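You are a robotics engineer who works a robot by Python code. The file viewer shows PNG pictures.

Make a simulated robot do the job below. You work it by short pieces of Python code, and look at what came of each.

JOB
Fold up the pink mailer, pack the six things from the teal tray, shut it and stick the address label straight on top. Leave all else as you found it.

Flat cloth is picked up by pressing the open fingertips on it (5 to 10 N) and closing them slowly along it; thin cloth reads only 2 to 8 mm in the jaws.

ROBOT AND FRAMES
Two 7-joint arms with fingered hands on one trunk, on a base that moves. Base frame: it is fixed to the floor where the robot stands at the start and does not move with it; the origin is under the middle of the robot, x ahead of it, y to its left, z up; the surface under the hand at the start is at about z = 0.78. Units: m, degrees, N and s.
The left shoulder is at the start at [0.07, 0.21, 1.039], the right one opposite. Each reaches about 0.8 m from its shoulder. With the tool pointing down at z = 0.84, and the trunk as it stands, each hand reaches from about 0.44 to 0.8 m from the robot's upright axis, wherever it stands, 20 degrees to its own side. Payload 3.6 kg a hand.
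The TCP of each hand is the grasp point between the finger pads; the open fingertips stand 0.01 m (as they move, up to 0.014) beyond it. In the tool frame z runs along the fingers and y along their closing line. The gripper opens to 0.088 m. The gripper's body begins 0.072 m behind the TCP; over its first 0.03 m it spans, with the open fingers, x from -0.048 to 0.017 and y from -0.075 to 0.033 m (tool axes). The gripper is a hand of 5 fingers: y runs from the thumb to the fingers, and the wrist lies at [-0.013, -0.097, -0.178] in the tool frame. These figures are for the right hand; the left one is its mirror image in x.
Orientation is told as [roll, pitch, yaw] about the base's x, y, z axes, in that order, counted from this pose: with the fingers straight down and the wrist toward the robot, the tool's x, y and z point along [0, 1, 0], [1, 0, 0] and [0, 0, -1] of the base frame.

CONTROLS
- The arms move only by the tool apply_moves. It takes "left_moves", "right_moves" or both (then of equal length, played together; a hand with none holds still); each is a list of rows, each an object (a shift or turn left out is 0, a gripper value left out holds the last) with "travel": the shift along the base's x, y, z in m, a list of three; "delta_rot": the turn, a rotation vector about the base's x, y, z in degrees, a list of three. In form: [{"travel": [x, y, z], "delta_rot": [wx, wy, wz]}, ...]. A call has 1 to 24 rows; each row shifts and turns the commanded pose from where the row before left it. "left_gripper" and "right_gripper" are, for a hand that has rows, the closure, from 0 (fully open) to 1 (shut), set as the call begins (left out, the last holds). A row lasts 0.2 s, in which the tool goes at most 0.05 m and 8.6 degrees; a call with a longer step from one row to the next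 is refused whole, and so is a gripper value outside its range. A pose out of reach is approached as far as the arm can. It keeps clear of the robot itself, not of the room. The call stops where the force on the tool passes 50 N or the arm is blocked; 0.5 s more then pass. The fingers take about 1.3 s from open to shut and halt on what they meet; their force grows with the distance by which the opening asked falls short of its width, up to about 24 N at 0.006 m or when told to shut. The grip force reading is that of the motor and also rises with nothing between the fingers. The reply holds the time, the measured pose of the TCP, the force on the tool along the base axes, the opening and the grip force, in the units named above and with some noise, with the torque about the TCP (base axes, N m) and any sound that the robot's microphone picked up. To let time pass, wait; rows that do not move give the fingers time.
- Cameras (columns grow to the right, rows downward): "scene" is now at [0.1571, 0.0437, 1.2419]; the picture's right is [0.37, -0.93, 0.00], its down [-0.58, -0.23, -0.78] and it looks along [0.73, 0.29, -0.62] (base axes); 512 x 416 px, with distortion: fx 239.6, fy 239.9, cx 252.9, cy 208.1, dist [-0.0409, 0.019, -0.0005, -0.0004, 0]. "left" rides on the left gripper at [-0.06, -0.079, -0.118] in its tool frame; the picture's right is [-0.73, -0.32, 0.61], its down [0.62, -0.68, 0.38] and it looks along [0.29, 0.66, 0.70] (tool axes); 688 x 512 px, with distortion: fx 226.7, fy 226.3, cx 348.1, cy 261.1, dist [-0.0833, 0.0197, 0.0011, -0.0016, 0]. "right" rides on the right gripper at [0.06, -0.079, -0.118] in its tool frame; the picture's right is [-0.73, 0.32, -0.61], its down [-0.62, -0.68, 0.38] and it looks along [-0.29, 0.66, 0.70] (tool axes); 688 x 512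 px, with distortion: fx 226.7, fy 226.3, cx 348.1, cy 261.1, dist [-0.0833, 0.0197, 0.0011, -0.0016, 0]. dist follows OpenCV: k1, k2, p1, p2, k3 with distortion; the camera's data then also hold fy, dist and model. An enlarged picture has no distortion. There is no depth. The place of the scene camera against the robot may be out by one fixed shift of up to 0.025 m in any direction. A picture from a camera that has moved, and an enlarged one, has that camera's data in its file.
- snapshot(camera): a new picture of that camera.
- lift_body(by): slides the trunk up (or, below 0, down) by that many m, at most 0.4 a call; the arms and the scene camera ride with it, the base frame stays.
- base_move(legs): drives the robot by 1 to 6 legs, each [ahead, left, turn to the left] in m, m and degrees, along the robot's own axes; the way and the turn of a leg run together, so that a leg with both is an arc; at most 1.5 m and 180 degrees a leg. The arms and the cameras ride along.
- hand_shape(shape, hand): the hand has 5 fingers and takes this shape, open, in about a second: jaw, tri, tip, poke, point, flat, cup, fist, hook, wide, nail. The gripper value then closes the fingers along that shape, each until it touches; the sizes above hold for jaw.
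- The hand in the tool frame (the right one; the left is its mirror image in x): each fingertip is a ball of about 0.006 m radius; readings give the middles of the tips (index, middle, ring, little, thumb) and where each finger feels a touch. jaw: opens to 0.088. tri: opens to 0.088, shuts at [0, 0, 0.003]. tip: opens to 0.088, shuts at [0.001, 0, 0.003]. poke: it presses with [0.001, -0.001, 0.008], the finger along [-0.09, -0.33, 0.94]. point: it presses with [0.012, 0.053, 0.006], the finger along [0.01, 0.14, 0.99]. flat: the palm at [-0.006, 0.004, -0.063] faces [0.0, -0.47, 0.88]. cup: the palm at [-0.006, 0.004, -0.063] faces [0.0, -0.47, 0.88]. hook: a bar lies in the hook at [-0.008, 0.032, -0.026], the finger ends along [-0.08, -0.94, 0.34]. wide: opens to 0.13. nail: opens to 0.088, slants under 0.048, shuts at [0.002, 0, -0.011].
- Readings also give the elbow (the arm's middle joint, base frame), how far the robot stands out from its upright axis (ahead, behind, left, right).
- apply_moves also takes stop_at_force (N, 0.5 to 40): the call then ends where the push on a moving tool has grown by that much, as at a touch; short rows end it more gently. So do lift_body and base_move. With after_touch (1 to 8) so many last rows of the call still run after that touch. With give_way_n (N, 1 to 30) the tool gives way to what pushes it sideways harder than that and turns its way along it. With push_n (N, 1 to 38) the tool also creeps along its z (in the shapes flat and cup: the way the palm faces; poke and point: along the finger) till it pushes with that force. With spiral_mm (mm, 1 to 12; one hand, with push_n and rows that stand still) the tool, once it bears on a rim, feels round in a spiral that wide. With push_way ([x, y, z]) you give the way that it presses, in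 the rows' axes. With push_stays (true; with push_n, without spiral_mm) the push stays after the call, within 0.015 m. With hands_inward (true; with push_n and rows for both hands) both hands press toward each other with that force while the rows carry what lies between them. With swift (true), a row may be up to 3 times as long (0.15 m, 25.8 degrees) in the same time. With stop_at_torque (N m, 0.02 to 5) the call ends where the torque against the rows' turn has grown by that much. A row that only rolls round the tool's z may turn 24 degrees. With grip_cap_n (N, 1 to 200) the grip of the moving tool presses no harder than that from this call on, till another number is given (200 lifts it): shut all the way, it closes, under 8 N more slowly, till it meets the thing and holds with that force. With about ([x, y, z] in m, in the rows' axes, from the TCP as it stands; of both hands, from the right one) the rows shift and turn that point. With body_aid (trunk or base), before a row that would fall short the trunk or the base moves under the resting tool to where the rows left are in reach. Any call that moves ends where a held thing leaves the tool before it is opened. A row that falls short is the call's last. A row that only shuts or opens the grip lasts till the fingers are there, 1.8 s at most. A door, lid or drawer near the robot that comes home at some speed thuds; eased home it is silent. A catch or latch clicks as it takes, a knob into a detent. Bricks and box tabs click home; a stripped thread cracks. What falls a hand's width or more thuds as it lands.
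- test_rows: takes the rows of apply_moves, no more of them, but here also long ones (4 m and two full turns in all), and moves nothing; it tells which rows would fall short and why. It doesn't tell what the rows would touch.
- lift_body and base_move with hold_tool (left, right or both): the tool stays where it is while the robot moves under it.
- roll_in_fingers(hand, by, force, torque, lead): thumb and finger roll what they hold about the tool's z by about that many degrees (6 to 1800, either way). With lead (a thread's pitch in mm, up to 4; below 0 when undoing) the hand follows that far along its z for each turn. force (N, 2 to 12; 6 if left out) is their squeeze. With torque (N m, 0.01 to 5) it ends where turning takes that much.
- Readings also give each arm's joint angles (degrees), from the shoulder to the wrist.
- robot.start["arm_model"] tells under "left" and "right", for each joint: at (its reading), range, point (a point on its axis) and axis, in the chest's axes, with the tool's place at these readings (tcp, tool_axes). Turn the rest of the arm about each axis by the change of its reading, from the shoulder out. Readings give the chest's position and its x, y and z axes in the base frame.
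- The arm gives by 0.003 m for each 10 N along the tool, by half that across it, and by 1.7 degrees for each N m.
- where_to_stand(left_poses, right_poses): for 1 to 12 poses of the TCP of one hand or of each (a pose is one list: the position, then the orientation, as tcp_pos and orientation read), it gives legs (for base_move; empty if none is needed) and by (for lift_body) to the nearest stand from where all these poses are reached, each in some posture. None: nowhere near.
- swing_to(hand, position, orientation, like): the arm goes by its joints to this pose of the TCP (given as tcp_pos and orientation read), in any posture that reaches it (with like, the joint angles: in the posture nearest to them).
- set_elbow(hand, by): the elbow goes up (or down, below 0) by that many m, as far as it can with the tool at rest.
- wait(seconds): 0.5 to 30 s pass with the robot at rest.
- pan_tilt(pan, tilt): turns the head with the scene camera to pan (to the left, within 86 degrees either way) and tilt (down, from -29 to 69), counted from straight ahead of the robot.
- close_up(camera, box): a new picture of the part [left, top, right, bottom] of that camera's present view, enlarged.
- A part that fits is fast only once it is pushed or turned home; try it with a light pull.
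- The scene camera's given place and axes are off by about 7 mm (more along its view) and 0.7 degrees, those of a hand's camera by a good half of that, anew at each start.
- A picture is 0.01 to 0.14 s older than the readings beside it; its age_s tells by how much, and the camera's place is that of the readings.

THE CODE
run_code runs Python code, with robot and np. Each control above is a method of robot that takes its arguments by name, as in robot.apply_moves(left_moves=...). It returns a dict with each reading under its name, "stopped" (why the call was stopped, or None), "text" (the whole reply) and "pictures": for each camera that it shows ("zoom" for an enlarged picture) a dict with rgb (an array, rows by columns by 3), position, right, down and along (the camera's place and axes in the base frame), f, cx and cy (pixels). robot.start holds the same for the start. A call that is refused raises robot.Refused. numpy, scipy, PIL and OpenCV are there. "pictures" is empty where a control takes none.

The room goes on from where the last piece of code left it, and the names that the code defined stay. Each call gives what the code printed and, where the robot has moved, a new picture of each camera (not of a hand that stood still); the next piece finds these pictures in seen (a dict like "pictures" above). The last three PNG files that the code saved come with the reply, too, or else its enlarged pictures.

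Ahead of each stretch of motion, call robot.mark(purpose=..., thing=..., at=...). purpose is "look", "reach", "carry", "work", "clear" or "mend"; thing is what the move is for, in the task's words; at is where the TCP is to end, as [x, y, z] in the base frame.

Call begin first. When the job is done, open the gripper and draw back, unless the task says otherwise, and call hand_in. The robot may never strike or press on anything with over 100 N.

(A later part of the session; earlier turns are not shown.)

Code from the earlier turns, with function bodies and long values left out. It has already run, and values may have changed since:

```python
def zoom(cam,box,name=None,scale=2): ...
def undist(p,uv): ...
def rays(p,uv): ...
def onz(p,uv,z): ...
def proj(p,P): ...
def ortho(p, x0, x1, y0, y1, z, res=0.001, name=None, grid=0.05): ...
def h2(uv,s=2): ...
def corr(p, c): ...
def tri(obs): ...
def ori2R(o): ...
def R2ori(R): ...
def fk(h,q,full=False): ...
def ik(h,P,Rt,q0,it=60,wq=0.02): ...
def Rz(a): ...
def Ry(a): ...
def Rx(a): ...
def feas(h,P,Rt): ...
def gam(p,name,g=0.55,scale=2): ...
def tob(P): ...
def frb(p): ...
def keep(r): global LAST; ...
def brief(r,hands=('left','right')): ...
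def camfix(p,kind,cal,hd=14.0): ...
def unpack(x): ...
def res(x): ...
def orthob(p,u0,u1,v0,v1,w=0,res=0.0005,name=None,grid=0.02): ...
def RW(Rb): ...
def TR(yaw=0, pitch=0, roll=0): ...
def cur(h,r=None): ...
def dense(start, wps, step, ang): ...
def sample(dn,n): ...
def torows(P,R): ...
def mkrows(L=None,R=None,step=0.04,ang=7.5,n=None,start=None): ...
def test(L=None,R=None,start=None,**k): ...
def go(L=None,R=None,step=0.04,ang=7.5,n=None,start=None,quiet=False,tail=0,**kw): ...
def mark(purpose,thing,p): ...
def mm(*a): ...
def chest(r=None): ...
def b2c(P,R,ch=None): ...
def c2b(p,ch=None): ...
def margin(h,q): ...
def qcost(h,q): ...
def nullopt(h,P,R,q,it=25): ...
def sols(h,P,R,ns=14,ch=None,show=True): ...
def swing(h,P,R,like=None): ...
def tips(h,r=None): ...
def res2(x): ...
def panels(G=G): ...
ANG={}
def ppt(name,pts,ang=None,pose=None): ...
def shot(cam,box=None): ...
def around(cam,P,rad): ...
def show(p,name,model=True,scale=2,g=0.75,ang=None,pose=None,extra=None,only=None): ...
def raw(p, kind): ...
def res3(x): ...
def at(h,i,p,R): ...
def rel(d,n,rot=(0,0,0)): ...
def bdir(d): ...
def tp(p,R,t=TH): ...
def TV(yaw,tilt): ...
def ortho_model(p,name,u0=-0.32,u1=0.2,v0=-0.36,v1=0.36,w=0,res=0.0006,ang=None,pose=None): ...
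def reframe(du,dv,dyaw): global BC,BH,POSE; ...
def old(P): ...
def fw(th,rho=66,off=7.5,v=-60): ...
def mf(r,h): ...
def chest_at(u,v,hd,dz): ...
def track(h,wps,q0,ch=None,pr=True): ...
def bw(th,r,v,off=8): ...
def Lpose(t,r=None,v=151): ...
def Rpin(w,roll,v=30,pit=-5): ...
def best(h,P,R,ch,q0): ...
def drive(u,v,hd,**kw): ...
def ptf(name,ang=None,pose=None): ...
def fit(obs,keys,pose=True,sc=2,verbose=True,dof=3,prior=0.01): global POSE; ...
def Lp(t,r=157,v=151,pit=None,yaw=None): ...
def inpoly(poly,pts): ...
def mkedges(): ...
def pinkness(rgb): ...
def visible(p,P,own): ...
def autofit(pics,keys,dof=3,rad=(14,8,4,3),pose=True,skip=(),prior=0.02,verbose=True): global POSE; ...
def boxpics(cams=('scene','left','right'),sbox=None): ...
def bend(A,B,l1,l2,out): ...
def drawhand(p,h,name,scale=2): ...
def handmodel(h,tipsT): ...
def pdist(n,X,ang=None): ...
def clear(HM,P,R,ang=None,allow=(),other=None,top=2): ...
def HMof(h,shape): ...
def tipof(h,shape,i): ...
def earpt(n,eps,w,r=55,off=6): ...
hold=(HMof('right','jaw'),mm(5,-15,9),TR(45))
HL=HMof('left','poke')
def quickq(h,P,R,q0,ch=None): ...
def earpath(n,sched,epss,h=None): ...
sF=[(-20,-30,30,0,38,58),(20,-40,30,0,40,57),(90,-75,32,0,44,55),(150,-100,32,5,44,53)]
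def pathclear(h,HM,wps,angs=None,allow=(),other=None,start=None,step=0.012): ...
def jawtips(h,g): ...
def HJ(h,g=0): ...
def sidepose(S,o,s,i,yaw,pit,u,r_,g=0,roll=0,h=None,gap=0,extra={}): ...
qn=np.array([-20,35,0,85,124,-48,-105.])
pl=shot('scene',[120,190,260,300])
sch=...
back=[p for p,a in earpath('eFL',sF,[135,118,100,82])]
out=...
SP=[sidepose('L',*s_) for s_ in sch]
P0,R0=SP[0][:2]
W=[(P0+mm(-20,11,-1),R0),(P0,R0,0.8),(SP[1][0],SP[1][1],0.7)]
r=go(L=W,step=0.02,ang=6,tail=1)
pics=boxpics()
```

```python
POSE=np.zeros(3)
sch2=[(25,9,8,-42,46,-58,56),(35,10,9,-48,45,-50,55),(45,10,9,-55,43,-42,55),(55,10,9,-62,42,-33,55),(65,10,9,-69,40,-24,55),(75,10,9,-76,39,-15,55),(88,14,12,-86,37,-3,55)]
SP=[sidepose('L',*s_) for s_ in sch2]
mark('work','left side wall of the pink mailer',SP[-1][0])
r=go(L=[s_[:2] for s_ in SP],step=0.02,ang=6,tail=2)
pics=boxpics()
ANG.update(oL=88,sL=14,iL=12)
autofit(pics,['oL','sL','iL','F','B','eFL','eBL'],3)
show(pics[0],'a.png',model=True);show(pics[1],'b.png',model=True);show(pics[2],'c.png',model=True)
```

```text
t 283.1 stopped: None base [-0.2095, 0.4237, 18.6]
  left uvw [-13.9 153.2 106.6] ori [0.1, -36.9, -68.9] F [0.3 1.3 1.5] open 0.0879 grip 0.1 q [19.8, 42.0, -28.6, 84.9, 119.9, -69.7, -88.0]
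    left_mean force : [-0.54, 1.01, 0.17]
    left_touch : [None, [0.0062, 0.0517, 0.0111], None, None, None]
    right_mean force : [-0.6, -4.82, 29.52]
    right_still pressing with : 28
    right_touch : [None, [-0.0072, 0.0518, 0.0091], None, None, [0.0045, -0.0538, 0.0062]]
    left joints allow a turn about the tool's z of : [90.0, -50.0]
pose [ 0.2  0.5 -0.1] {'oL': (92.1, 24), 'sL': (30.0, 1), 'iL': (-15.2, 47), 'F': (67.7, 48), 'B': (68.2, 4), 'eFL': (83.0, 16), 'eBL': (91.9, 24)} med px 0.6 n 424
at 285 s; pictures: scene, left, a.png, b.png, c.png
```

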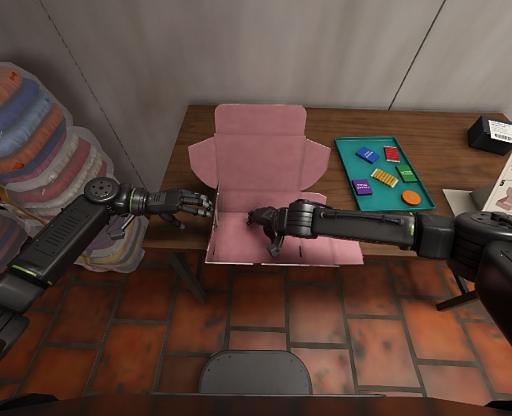

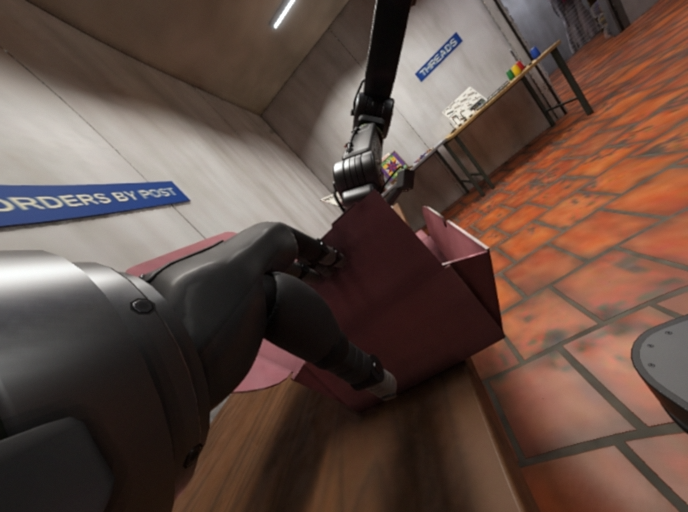

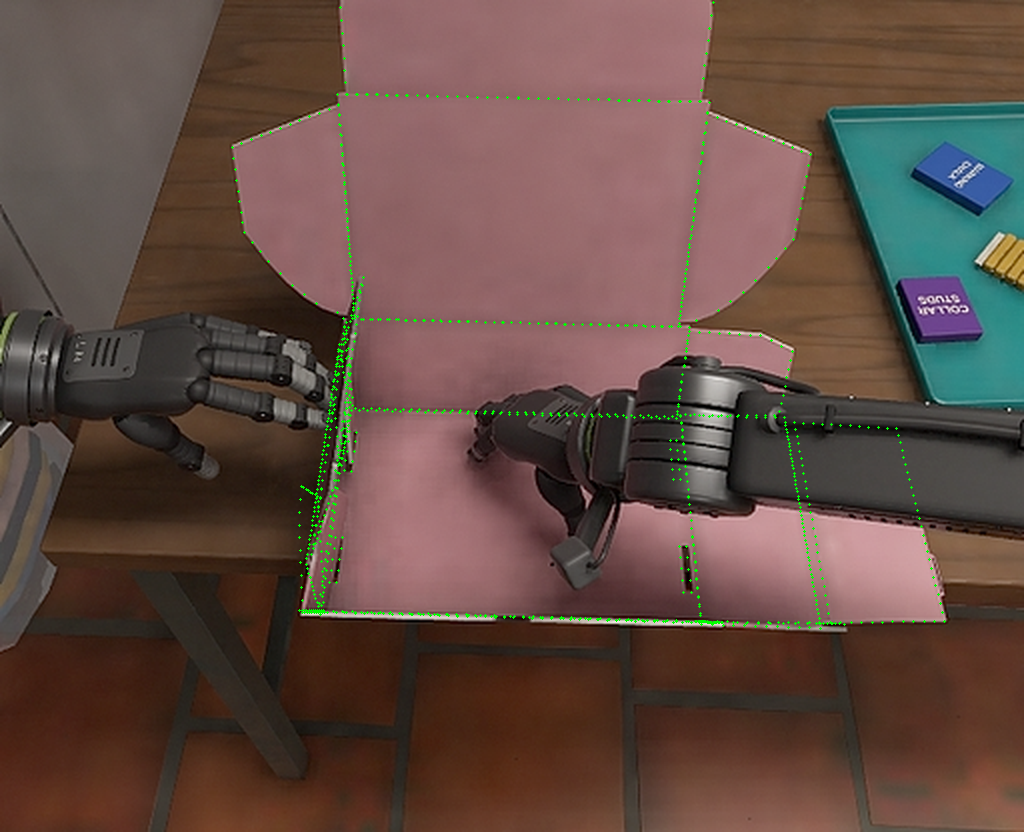

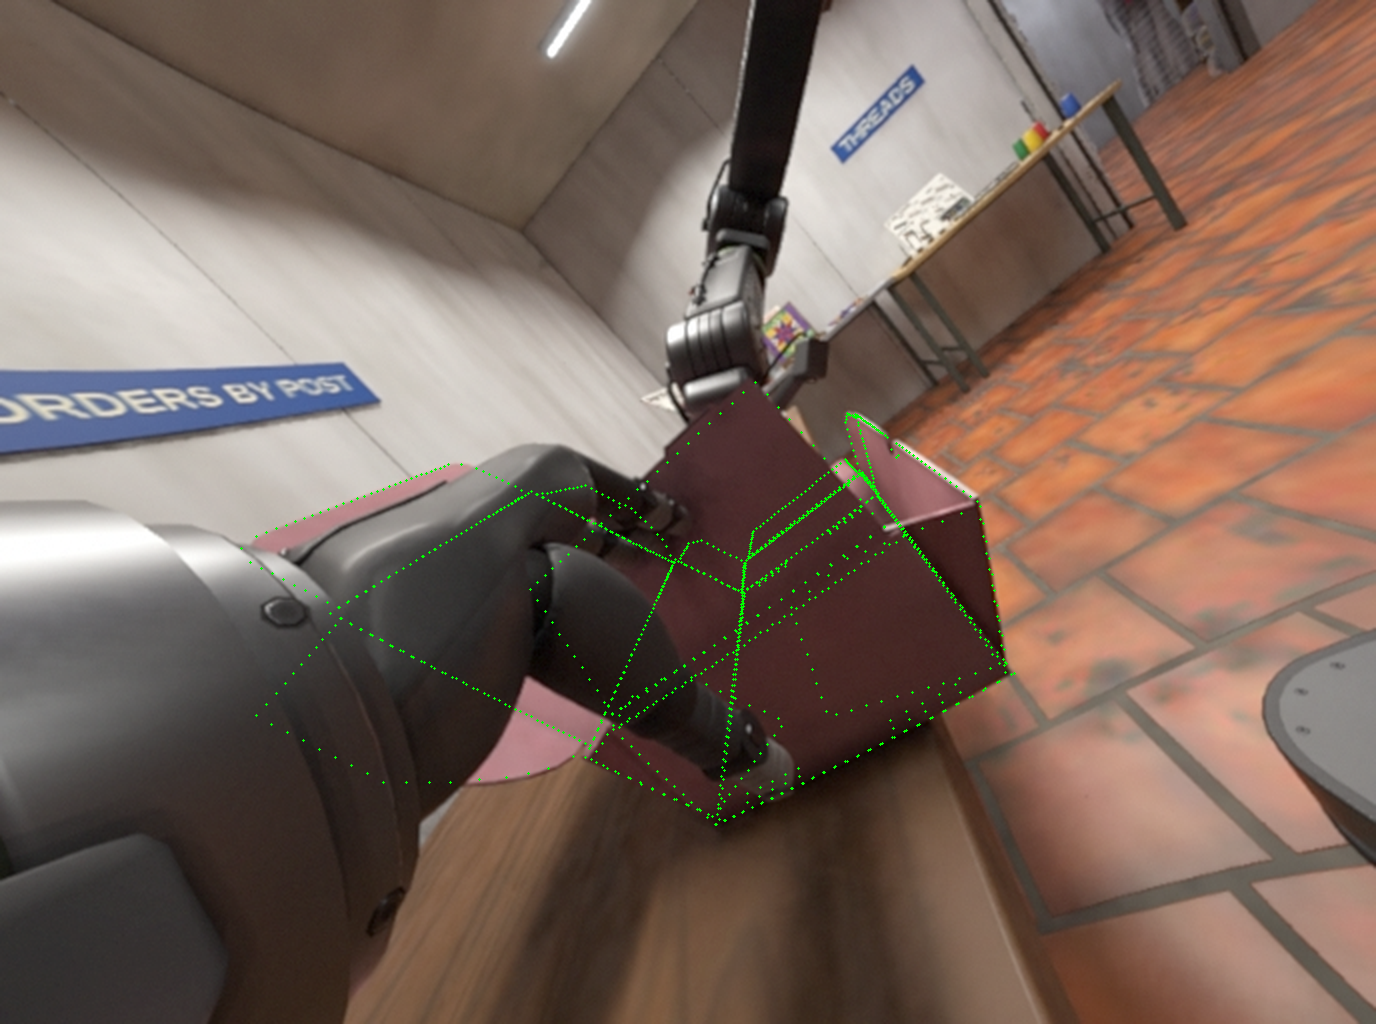

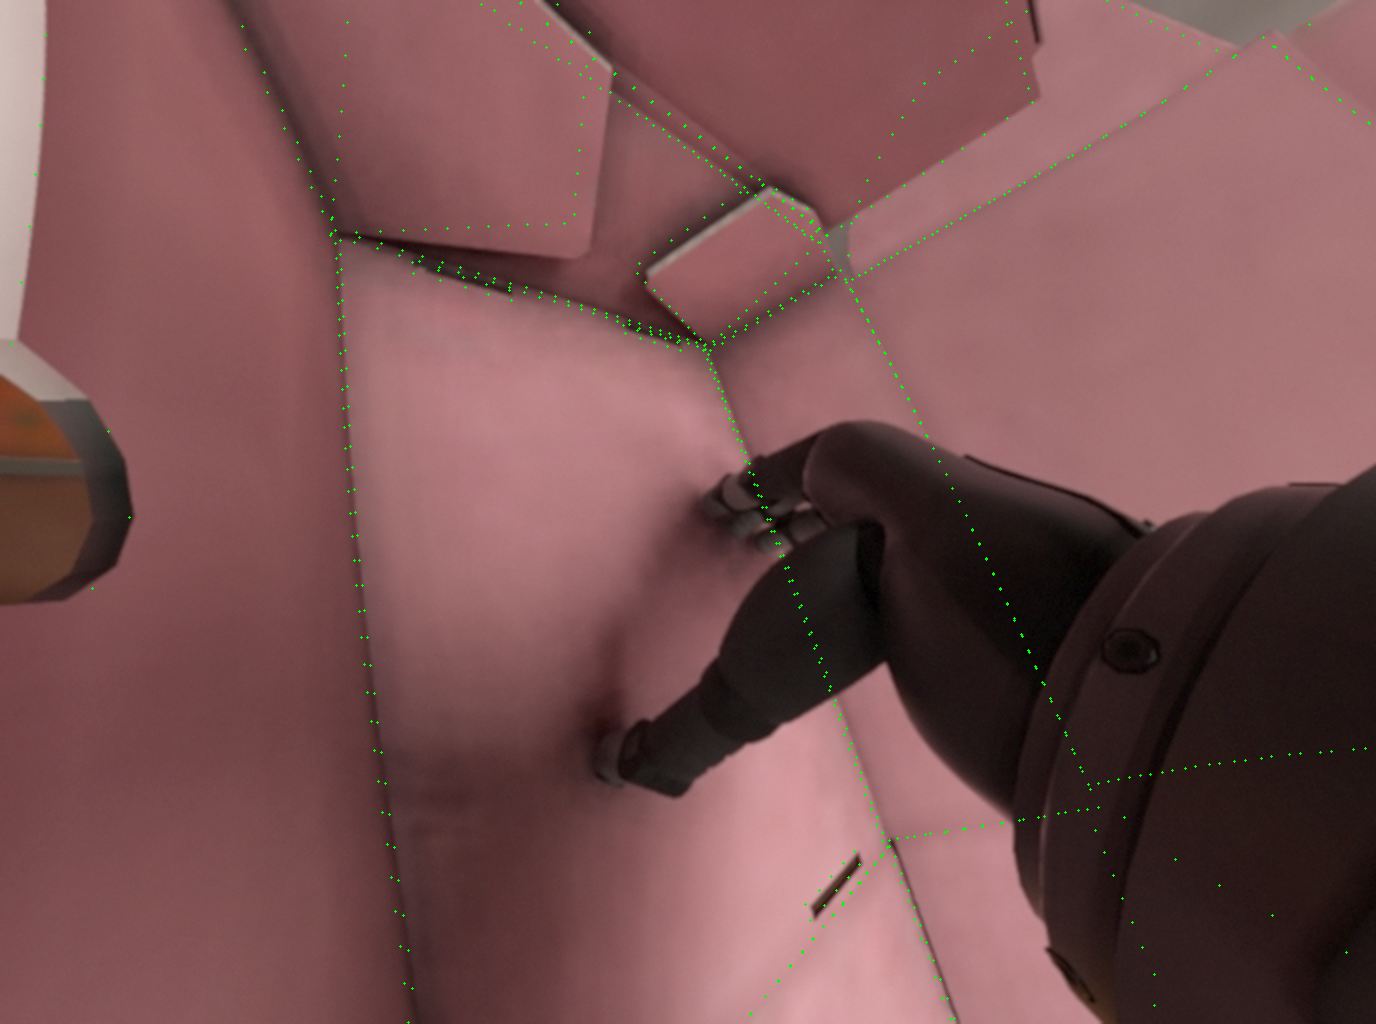

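```python
POSE=np.zeros(3)
pr=pics[2]
fit([(pr,'eFL',(-141,199.5),(612,72)),(pr,'eFL',(-88,199.5),(588,255)),(pr,'eBL',(141,199.5),(770,191)),(pr,'eBL',(88,199.5),(647,274)),(pr,'iL',(75.5,286.5),(1040,96))],['eFL','eBL','F','B'],pose=False)
sch3=[(94,18,14,-89,36,0,55),(95,26,20,-90,34,0,55),(95,35,25,-90,31,0,55)]
SP=[sidepose('L',*s_) for s_ in sch3]
for s_,(P,R,a,off) in zip(sch3,SP): print(s_[:3],(P*1000).round(0),clear(HJ('left'),P,R,a,other=hold,top=3))
mark('work','left side wall of the pink mailer',SP[-1][0])
r=go(L=[s_[:2] for s_ in SP],step=0.012,ang=6,tail=2)
pics=boxpics()
ANG.update(oL=95,sL=35,iL=25,eFL=100,eBL=100)
autofit(pics,['oL','sL','iL','F','B','eFL','eBL'],3,prior=0.05)
show(pics[0],'a.png',model=True);show(pics[1],'b.png',model=False);show(pics[2],'c.png',model=True)
```

```text
pose [0. 0. 0.] {'eFL': 96.5, 'eBL': 96.4, 'F': 68.7, 'B': 67.0} rms px 2.16
(94, 18, 14) [-10. 134. 104.] [(0, 't0', 'iL'), (45, 't4', 'oL'), (46, 't4', 'sL')]
(95, 26, 20) [ -9. 121.  96.] [(0, 't0', 'iL'), (34, 't4', 'oL'), (36, 't4', 'sL')]
(95, 35, 25) [ -9. 112.  88.] [(0, 't0', 'iL'), (27, 't4', 'oL'), (31, 't4', 'sL')]
t 287.1 stopped: None base [-0.2095, 0.4237, 18.6]
  left uvw [-10.2 115.3  88.5] ori [0.1, -31.6, -72.7] F [1.2 1.9 1.7] open 0.0869 grip 0.0 q [25.4, 38.2, -36.2, 83.9, 113.0, -67.9, -84.7]
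    left_mean force : [-0.41, 1.92, 1.24]
    left_touch : [None, [0.0082, 0.0528, 0.0093], None, None, None]
    right_mean force : [-1.48, -5.03, 29.55]
    right_still pressing with : 28
    right_touch : [None, [-0.0073, 0.0513, 0.0096], None, None, [0.0039, -0.0554, 0.0062]]
    left joints allow a turn about the tool's z of : [100.0, -50.0]
pose [ 0.  -0.2 -0. ] {'oL': (98.2, 9), 'sL': (33.1, 1), 'iL': (16.9, 40), 'F': (67.3, 40), 'B': (64.9, 3), 'eFL': (99.9, 11), 'eBL': (103.4, 2)} med px 0.6 n 354
at 289 s; pictures: scene, left, a.png, b.png, c.png
```

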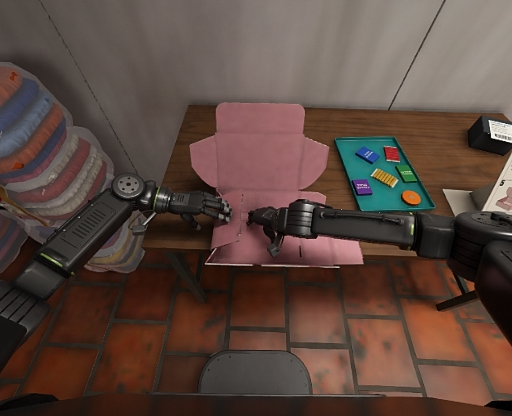

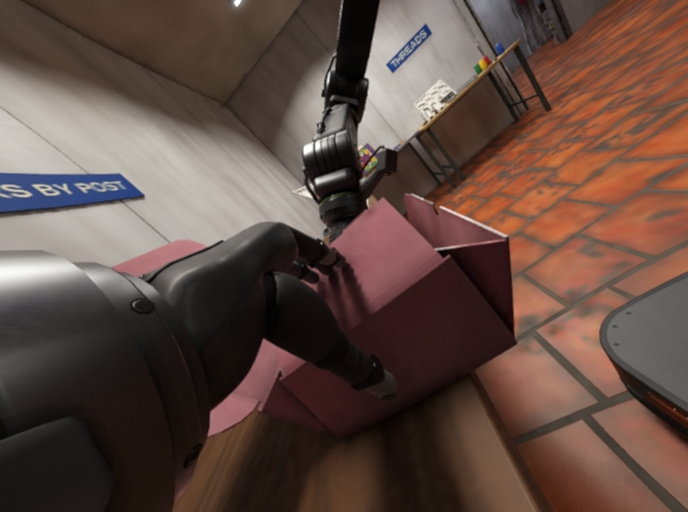

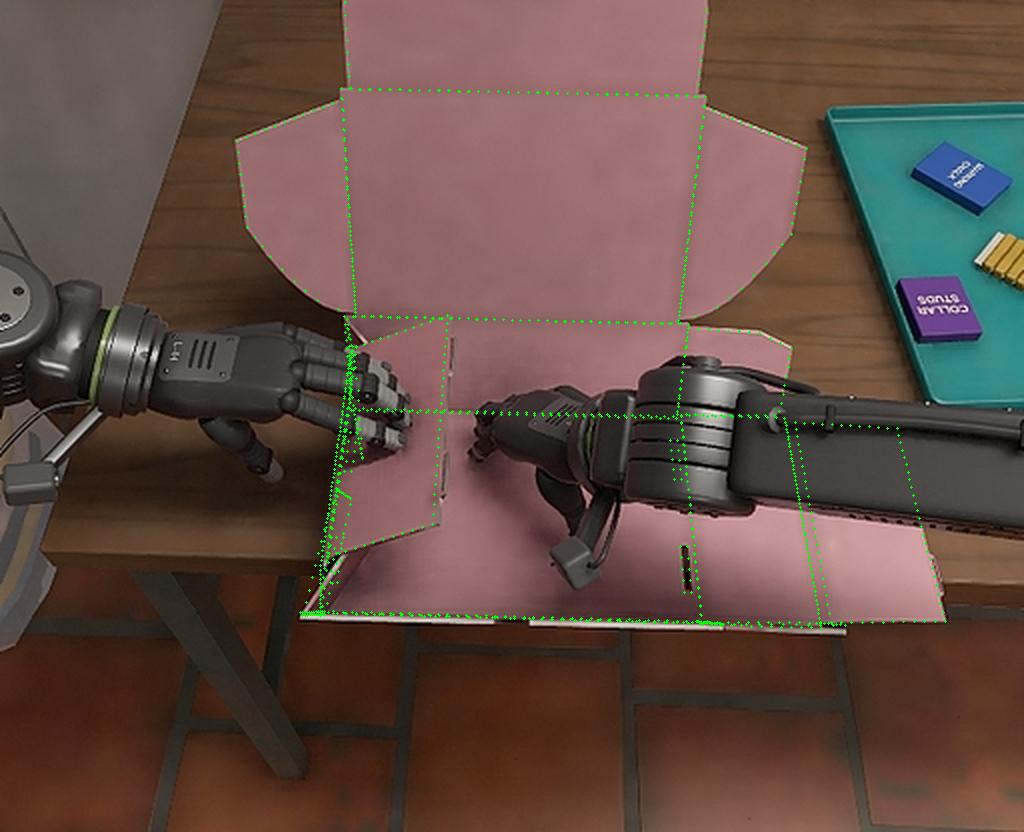

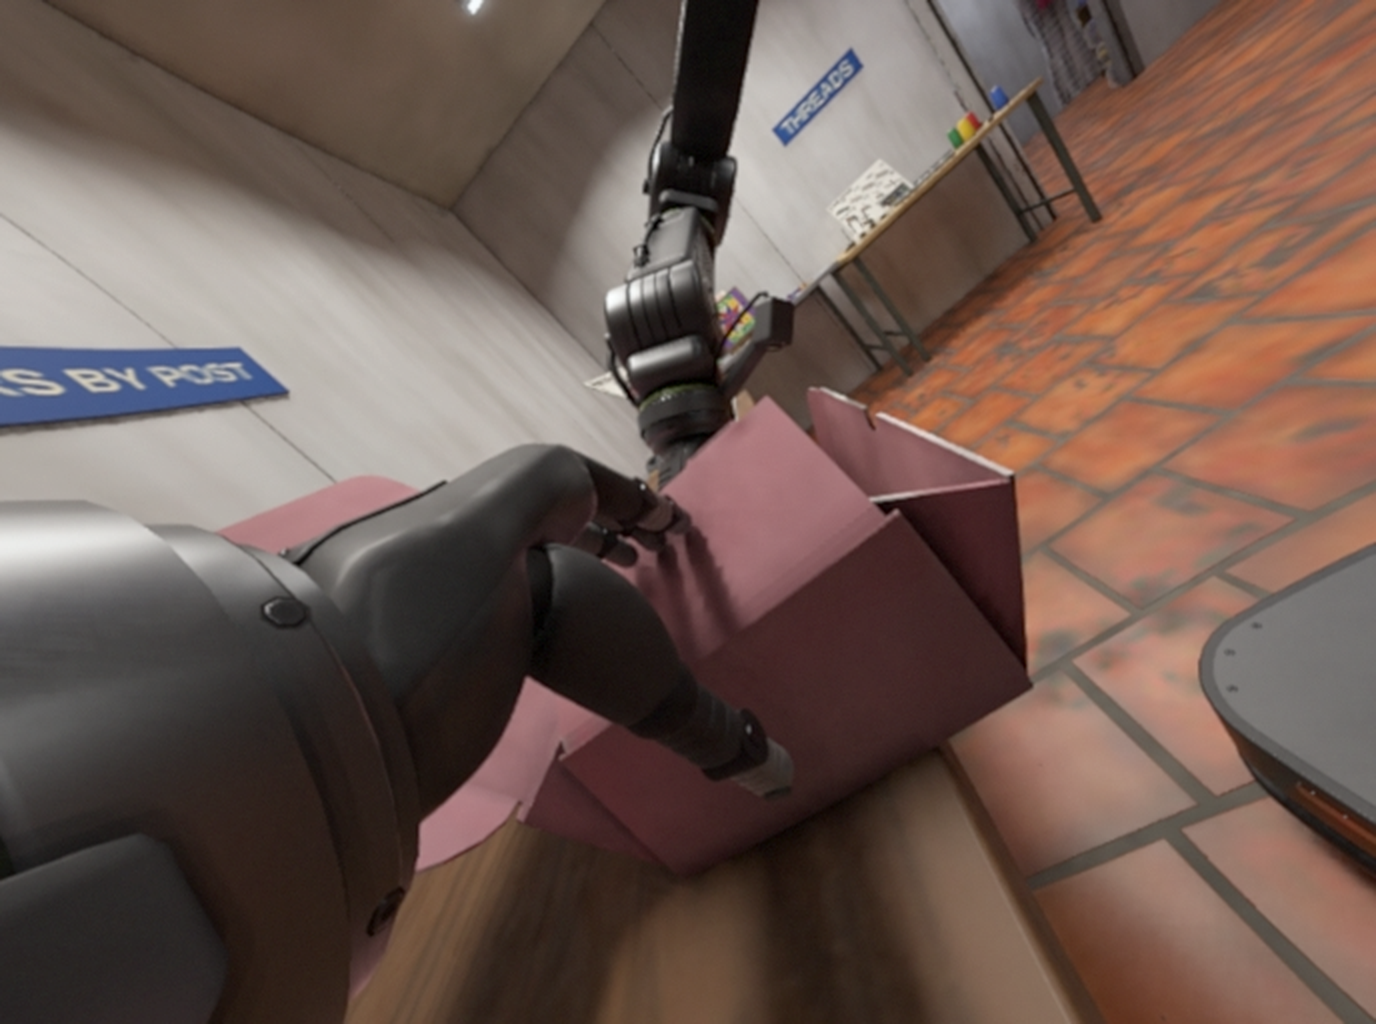

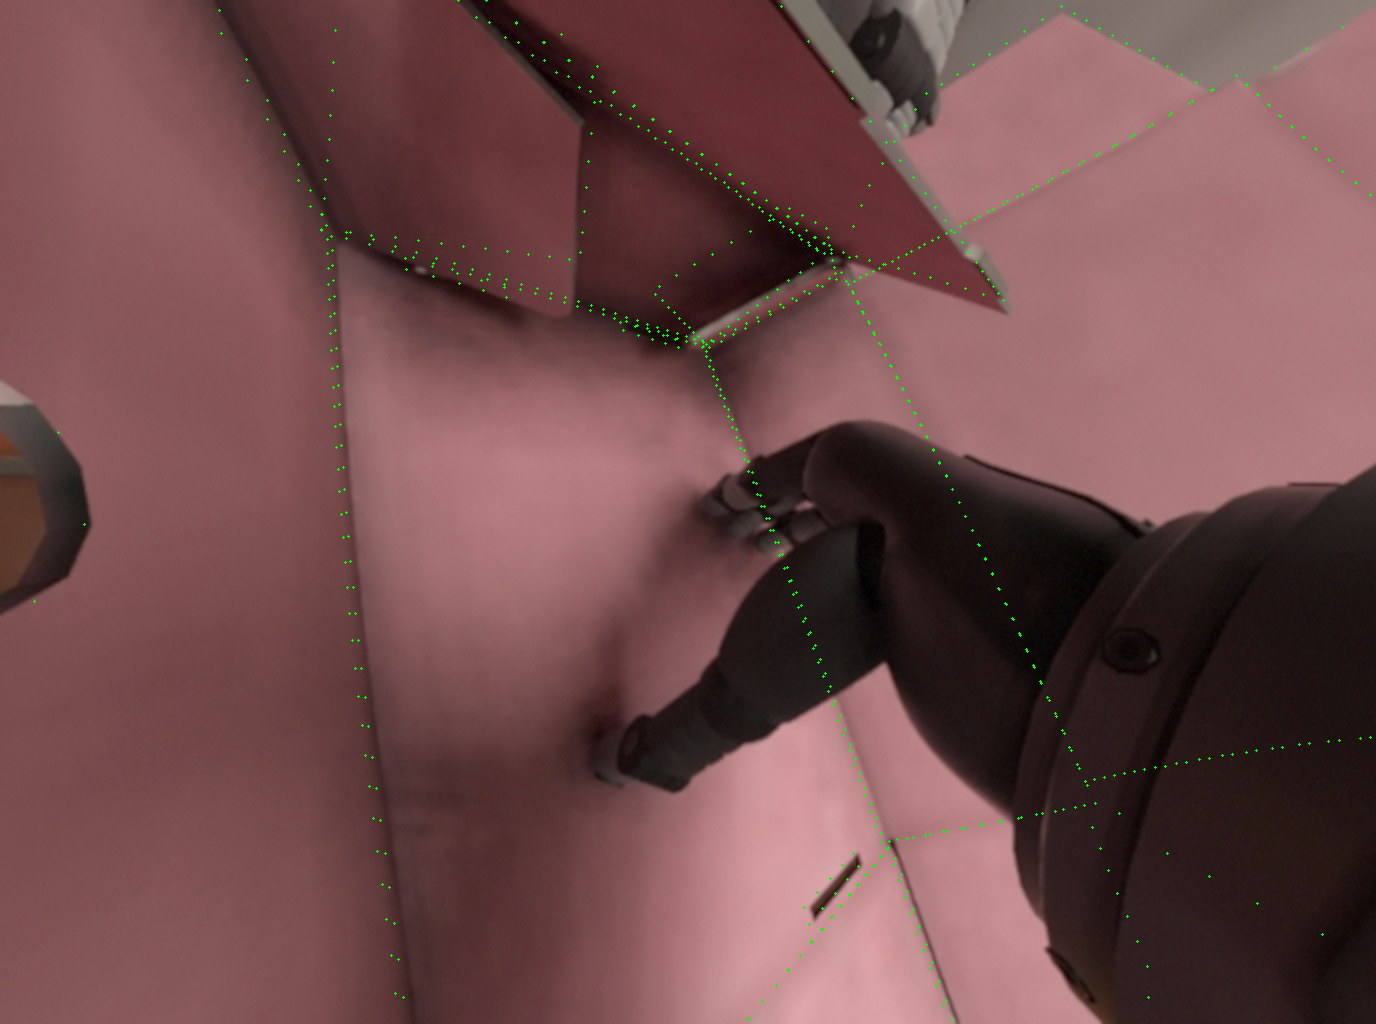

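```python
POSE=np.zeros(3)
pr=pics[2]
fit([(pr,'eFL',(-141,199.5),(582,124)),(pr,'eFL',(-88,199.5),(570,314)),(pr,'eBL',(141,199.5),(833,266)),(pr,'eBL',(88,199.5),(695,346))],['eFL','eBL'],pose=False)
sch4=[(98,42,26,-90,27,0,54)]
SP=[sidepose('L',*s_) for s_ in sch4]
for s_,(P,R,a,off) in zip(sch4,SP):
    Sx,Rr,Nm=hold[0];X=hold[1]*1000+Sx@hold[2].T
    print(s_[:3],(P*1000).round(0),clear(HJ('left'),P,R,a,other=hold,top=3),'panel to right hand',(pdist('iL',X,a)-Rr).min())
mark('work','left side wall of the pink mailer',SP[-1][0])
r=go(L=[s_[:2] for s_ in SP],step=0.008,ang=6,tail=3)
pics=boxpics()
ANG.update(oL=98,sL=42,iL=26,eFL=130,eBL=130)
autofit(pics,['oL','sL','iL','F','B','eFL','eBL'],3,prior=0.05)
show(pics[0],'a.png',model=True);show(pics[1],'b.png',model=False);show(pics[2],'c.png',model=True)
```

```text
pose [0. 0. 0.] {'eFL': 120.3, 'eBL': 122.4} rms px 3.56
(98, 42, 26) [ -9. 105.  80.] [(0, 't0', 'iL'), (24, 't4', 'oL'), (29, 'f4', 'sL')] panel to right hand 26.448923560724168
t 290.7 stopped: None base [-0.2095, 0.4237, 18.6]
  left uvw [ -9.5 103.2  81.1] ori [0.1, -26.8, -72.6] F [-0.4  2.5  3.6] open 0.0857 grip 0.0 q [26.9, 37.9, -39.1, 86.1, 107.6, -65.5, -80.1]
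    left_mean force : [-0.62, 2.21, 3.44]
    left_touch : [None, [0.0073, 0.0498, 0.009], None, None, None]
    right_mean force : [-0.47, -4.9, 29.17]
    right_still pressing with : 28
    right_touch : [None, [-0.0069, 0.0537, 0.009], None, None, [0.0043, -0.0551, 0.0061]]
    left joints allow a turn about the tool's z of : [110.0, -120.0]
pose [-0.2 -0.2  0.1] {'oL': (104.9, 15), 'sL': (54.8, 1), 'iL': (-1.5, 22), 'F': (65.0, 40), 'B': (65.9, 5), 'eFL': (129.7, 12), 'eBL': (131.2, 4)} med px 0.6 n 349
at 293 s; pictures: scene, left, a.png, b.png, c.png
```

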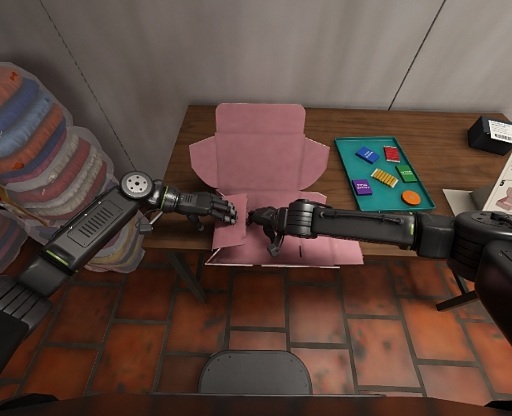

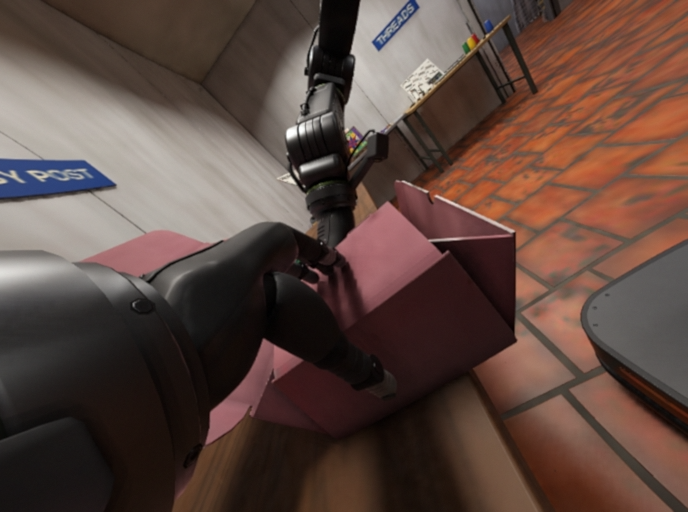

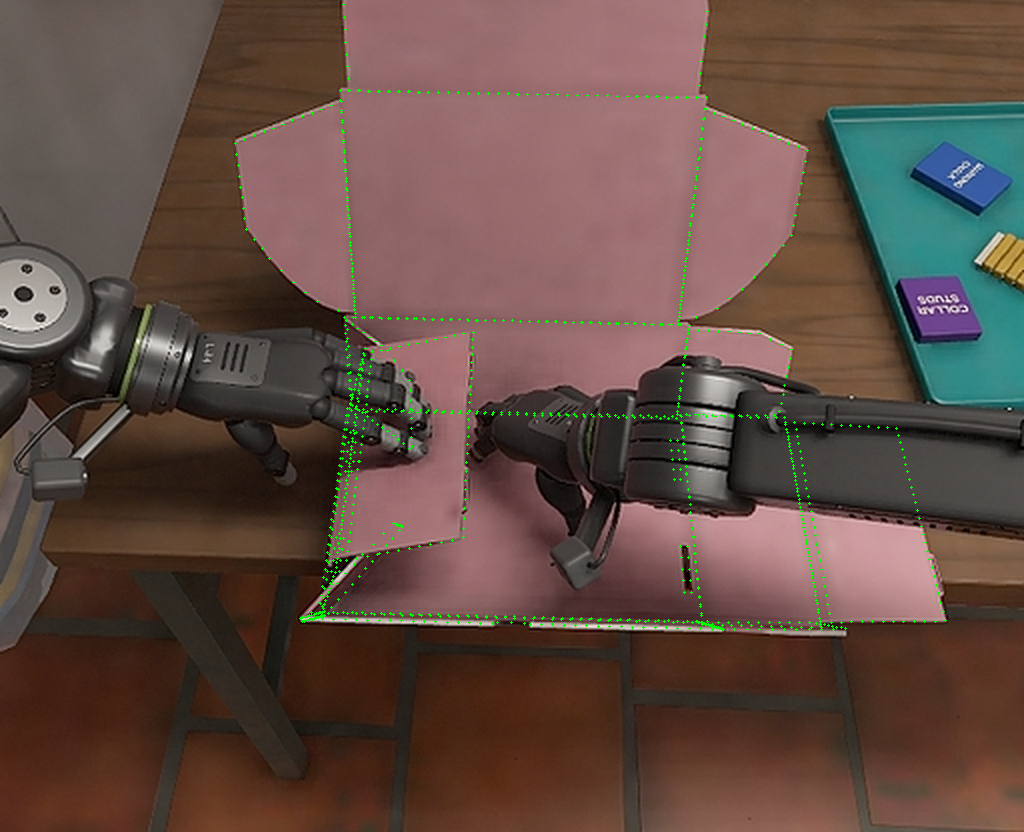

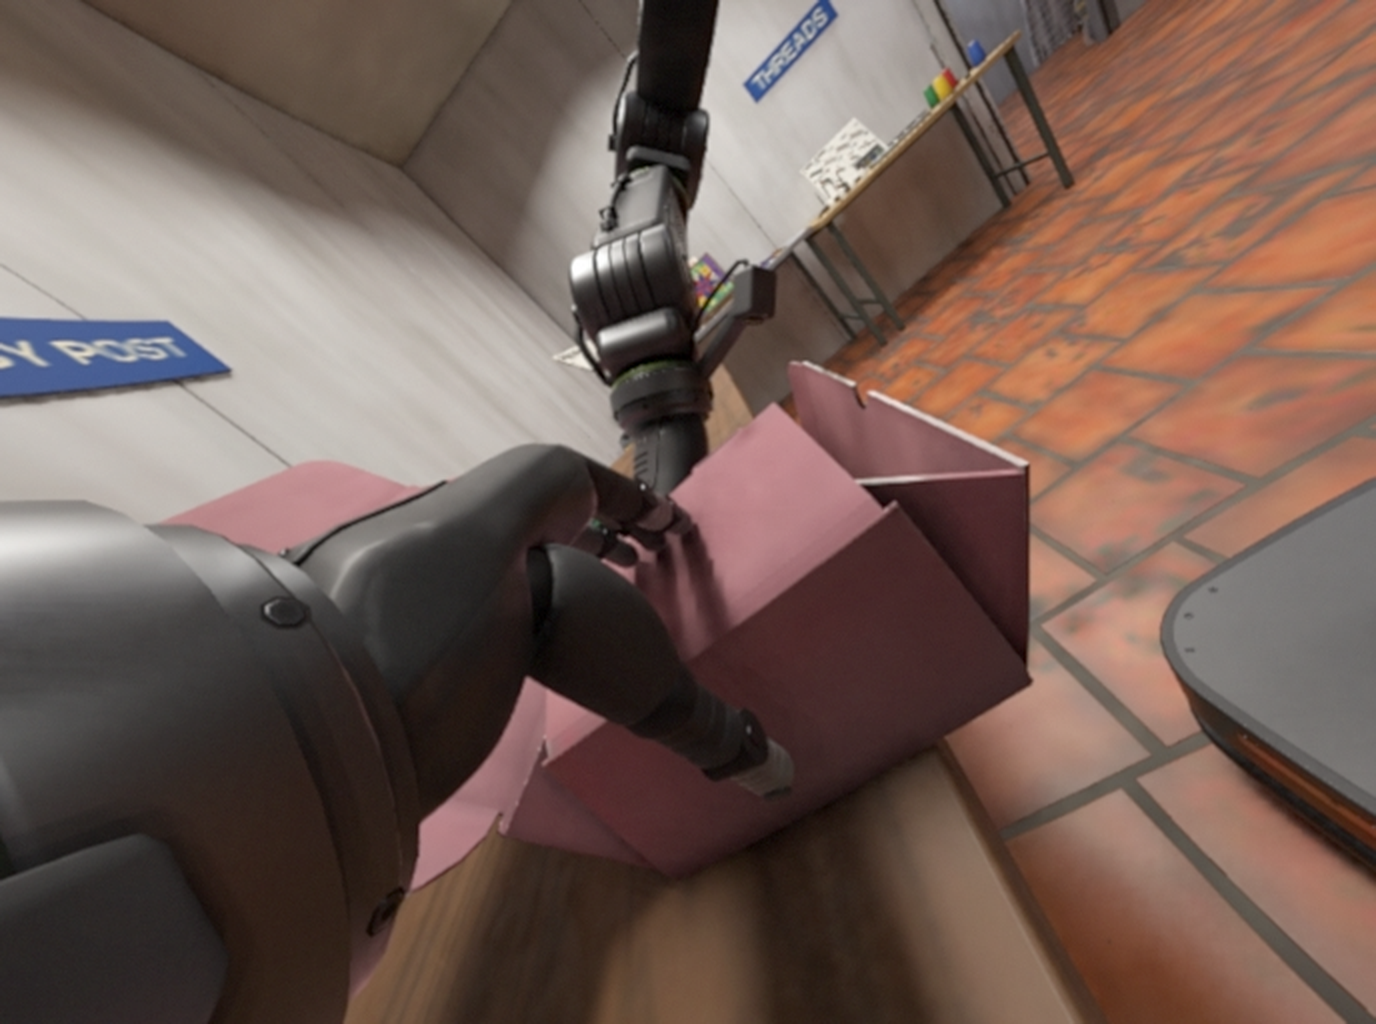

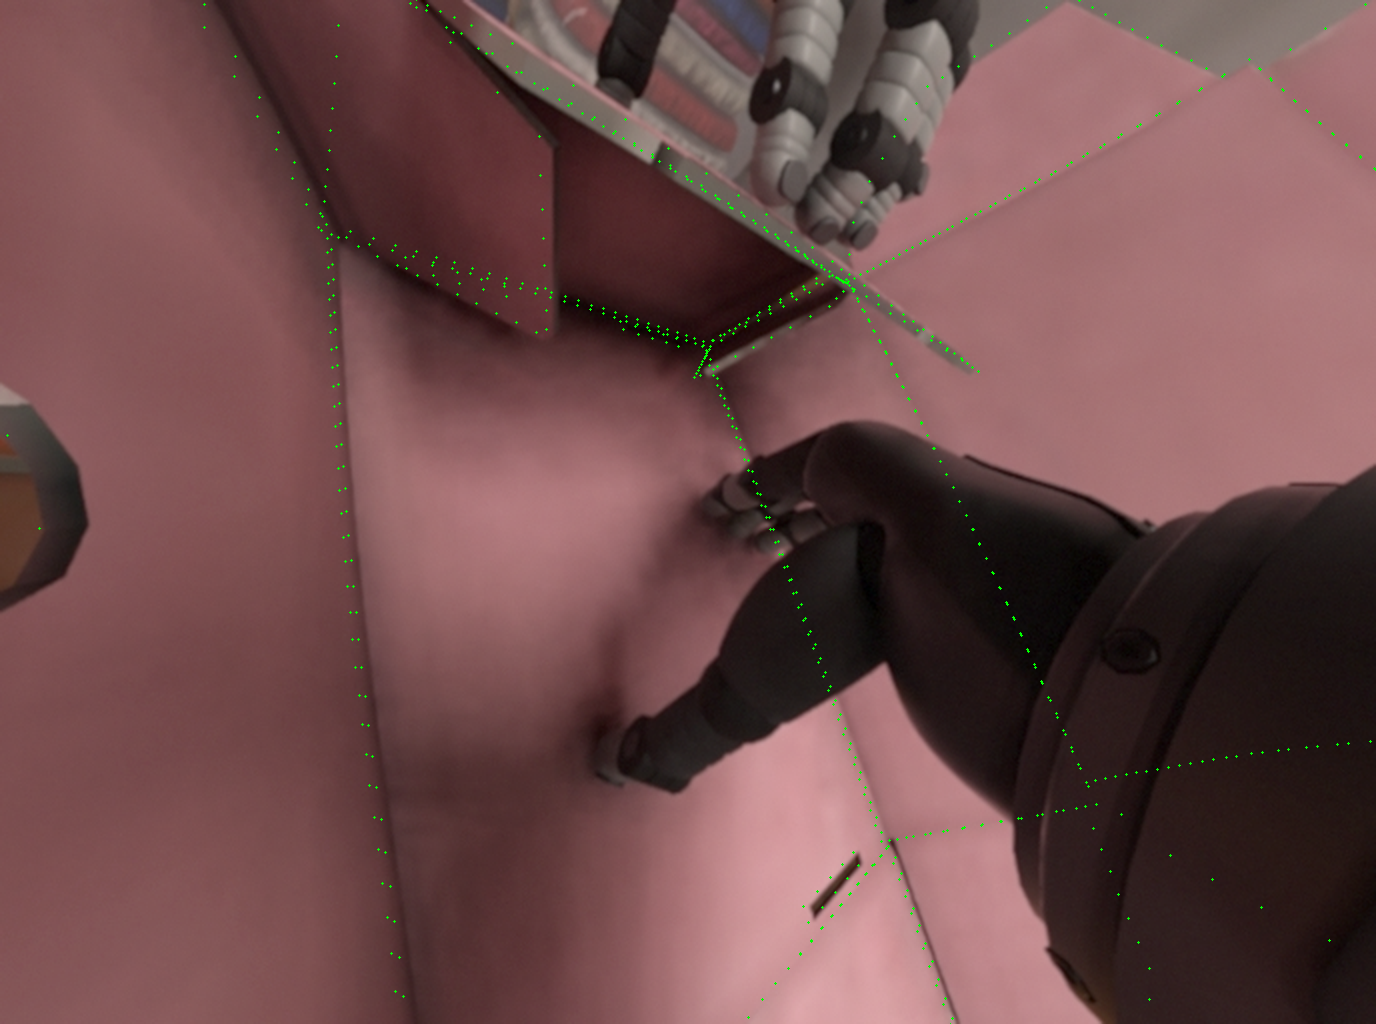

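```python
POSE=np.zeros(3)
P,R=cur('left')
P1=mm(-9.3,121,79)
mark('work','left side wall of the pink mailer',P1)
r=go(L=[(P1,R)],n=3,tail=3)
pics=boxpics()
ANG.update(oL=95,sL=60,iL=5)
autofit(pics,['oL','sL','iL','F','B','eFL','eBL'],3,prior=0.05)
show(pics[1],'b.png',model=True);show(pics[2],'c.png',model=True)
z=shot('left',[380,200,520,304]);show(z,'a.png',model=False)
```

```text
t 294.7 stopped: None base [-0.2095, 0.4237, 18.6]
  left uvw [ -8.2 121.   78.5] ori [0.2, -26.7, -72.7] F [-0.1 -0.5  2.5] open 0.0868 grip 0.1 q [26.5, 39.0, -37.9, 84.4, 109.0, -67.4, -82.3]
    left_mean force : [0.12, -0.08, 2.96]
    left_touch : [None, [0.0071, 0.0515, 0.009], None, None, None]
    right_mean force : [-0.92, -4.18, 28.83]
    right_still pressing with : 28
    right_touch : [None, [-0.0068, 0.0533, 0.0085], None, None, [0.0039, -0.0545, 0.0061]]
    left joints allow a turn about the tool's z of : [110.0, -120.0]
pose [-0.9 -0.5  0.2] {'oL': (104.5, 16), 'sL': (45.5, 2), 'iL': (6.6, 41), 'F': (65.5, 40), 'B': (64.9, 4), 'eFL': (123.5, 12), 'eBL': (131.2, 0)} med px 0.65 n 378
at 299 s; pictures: scene, left, b.png, c.png, a.png
```

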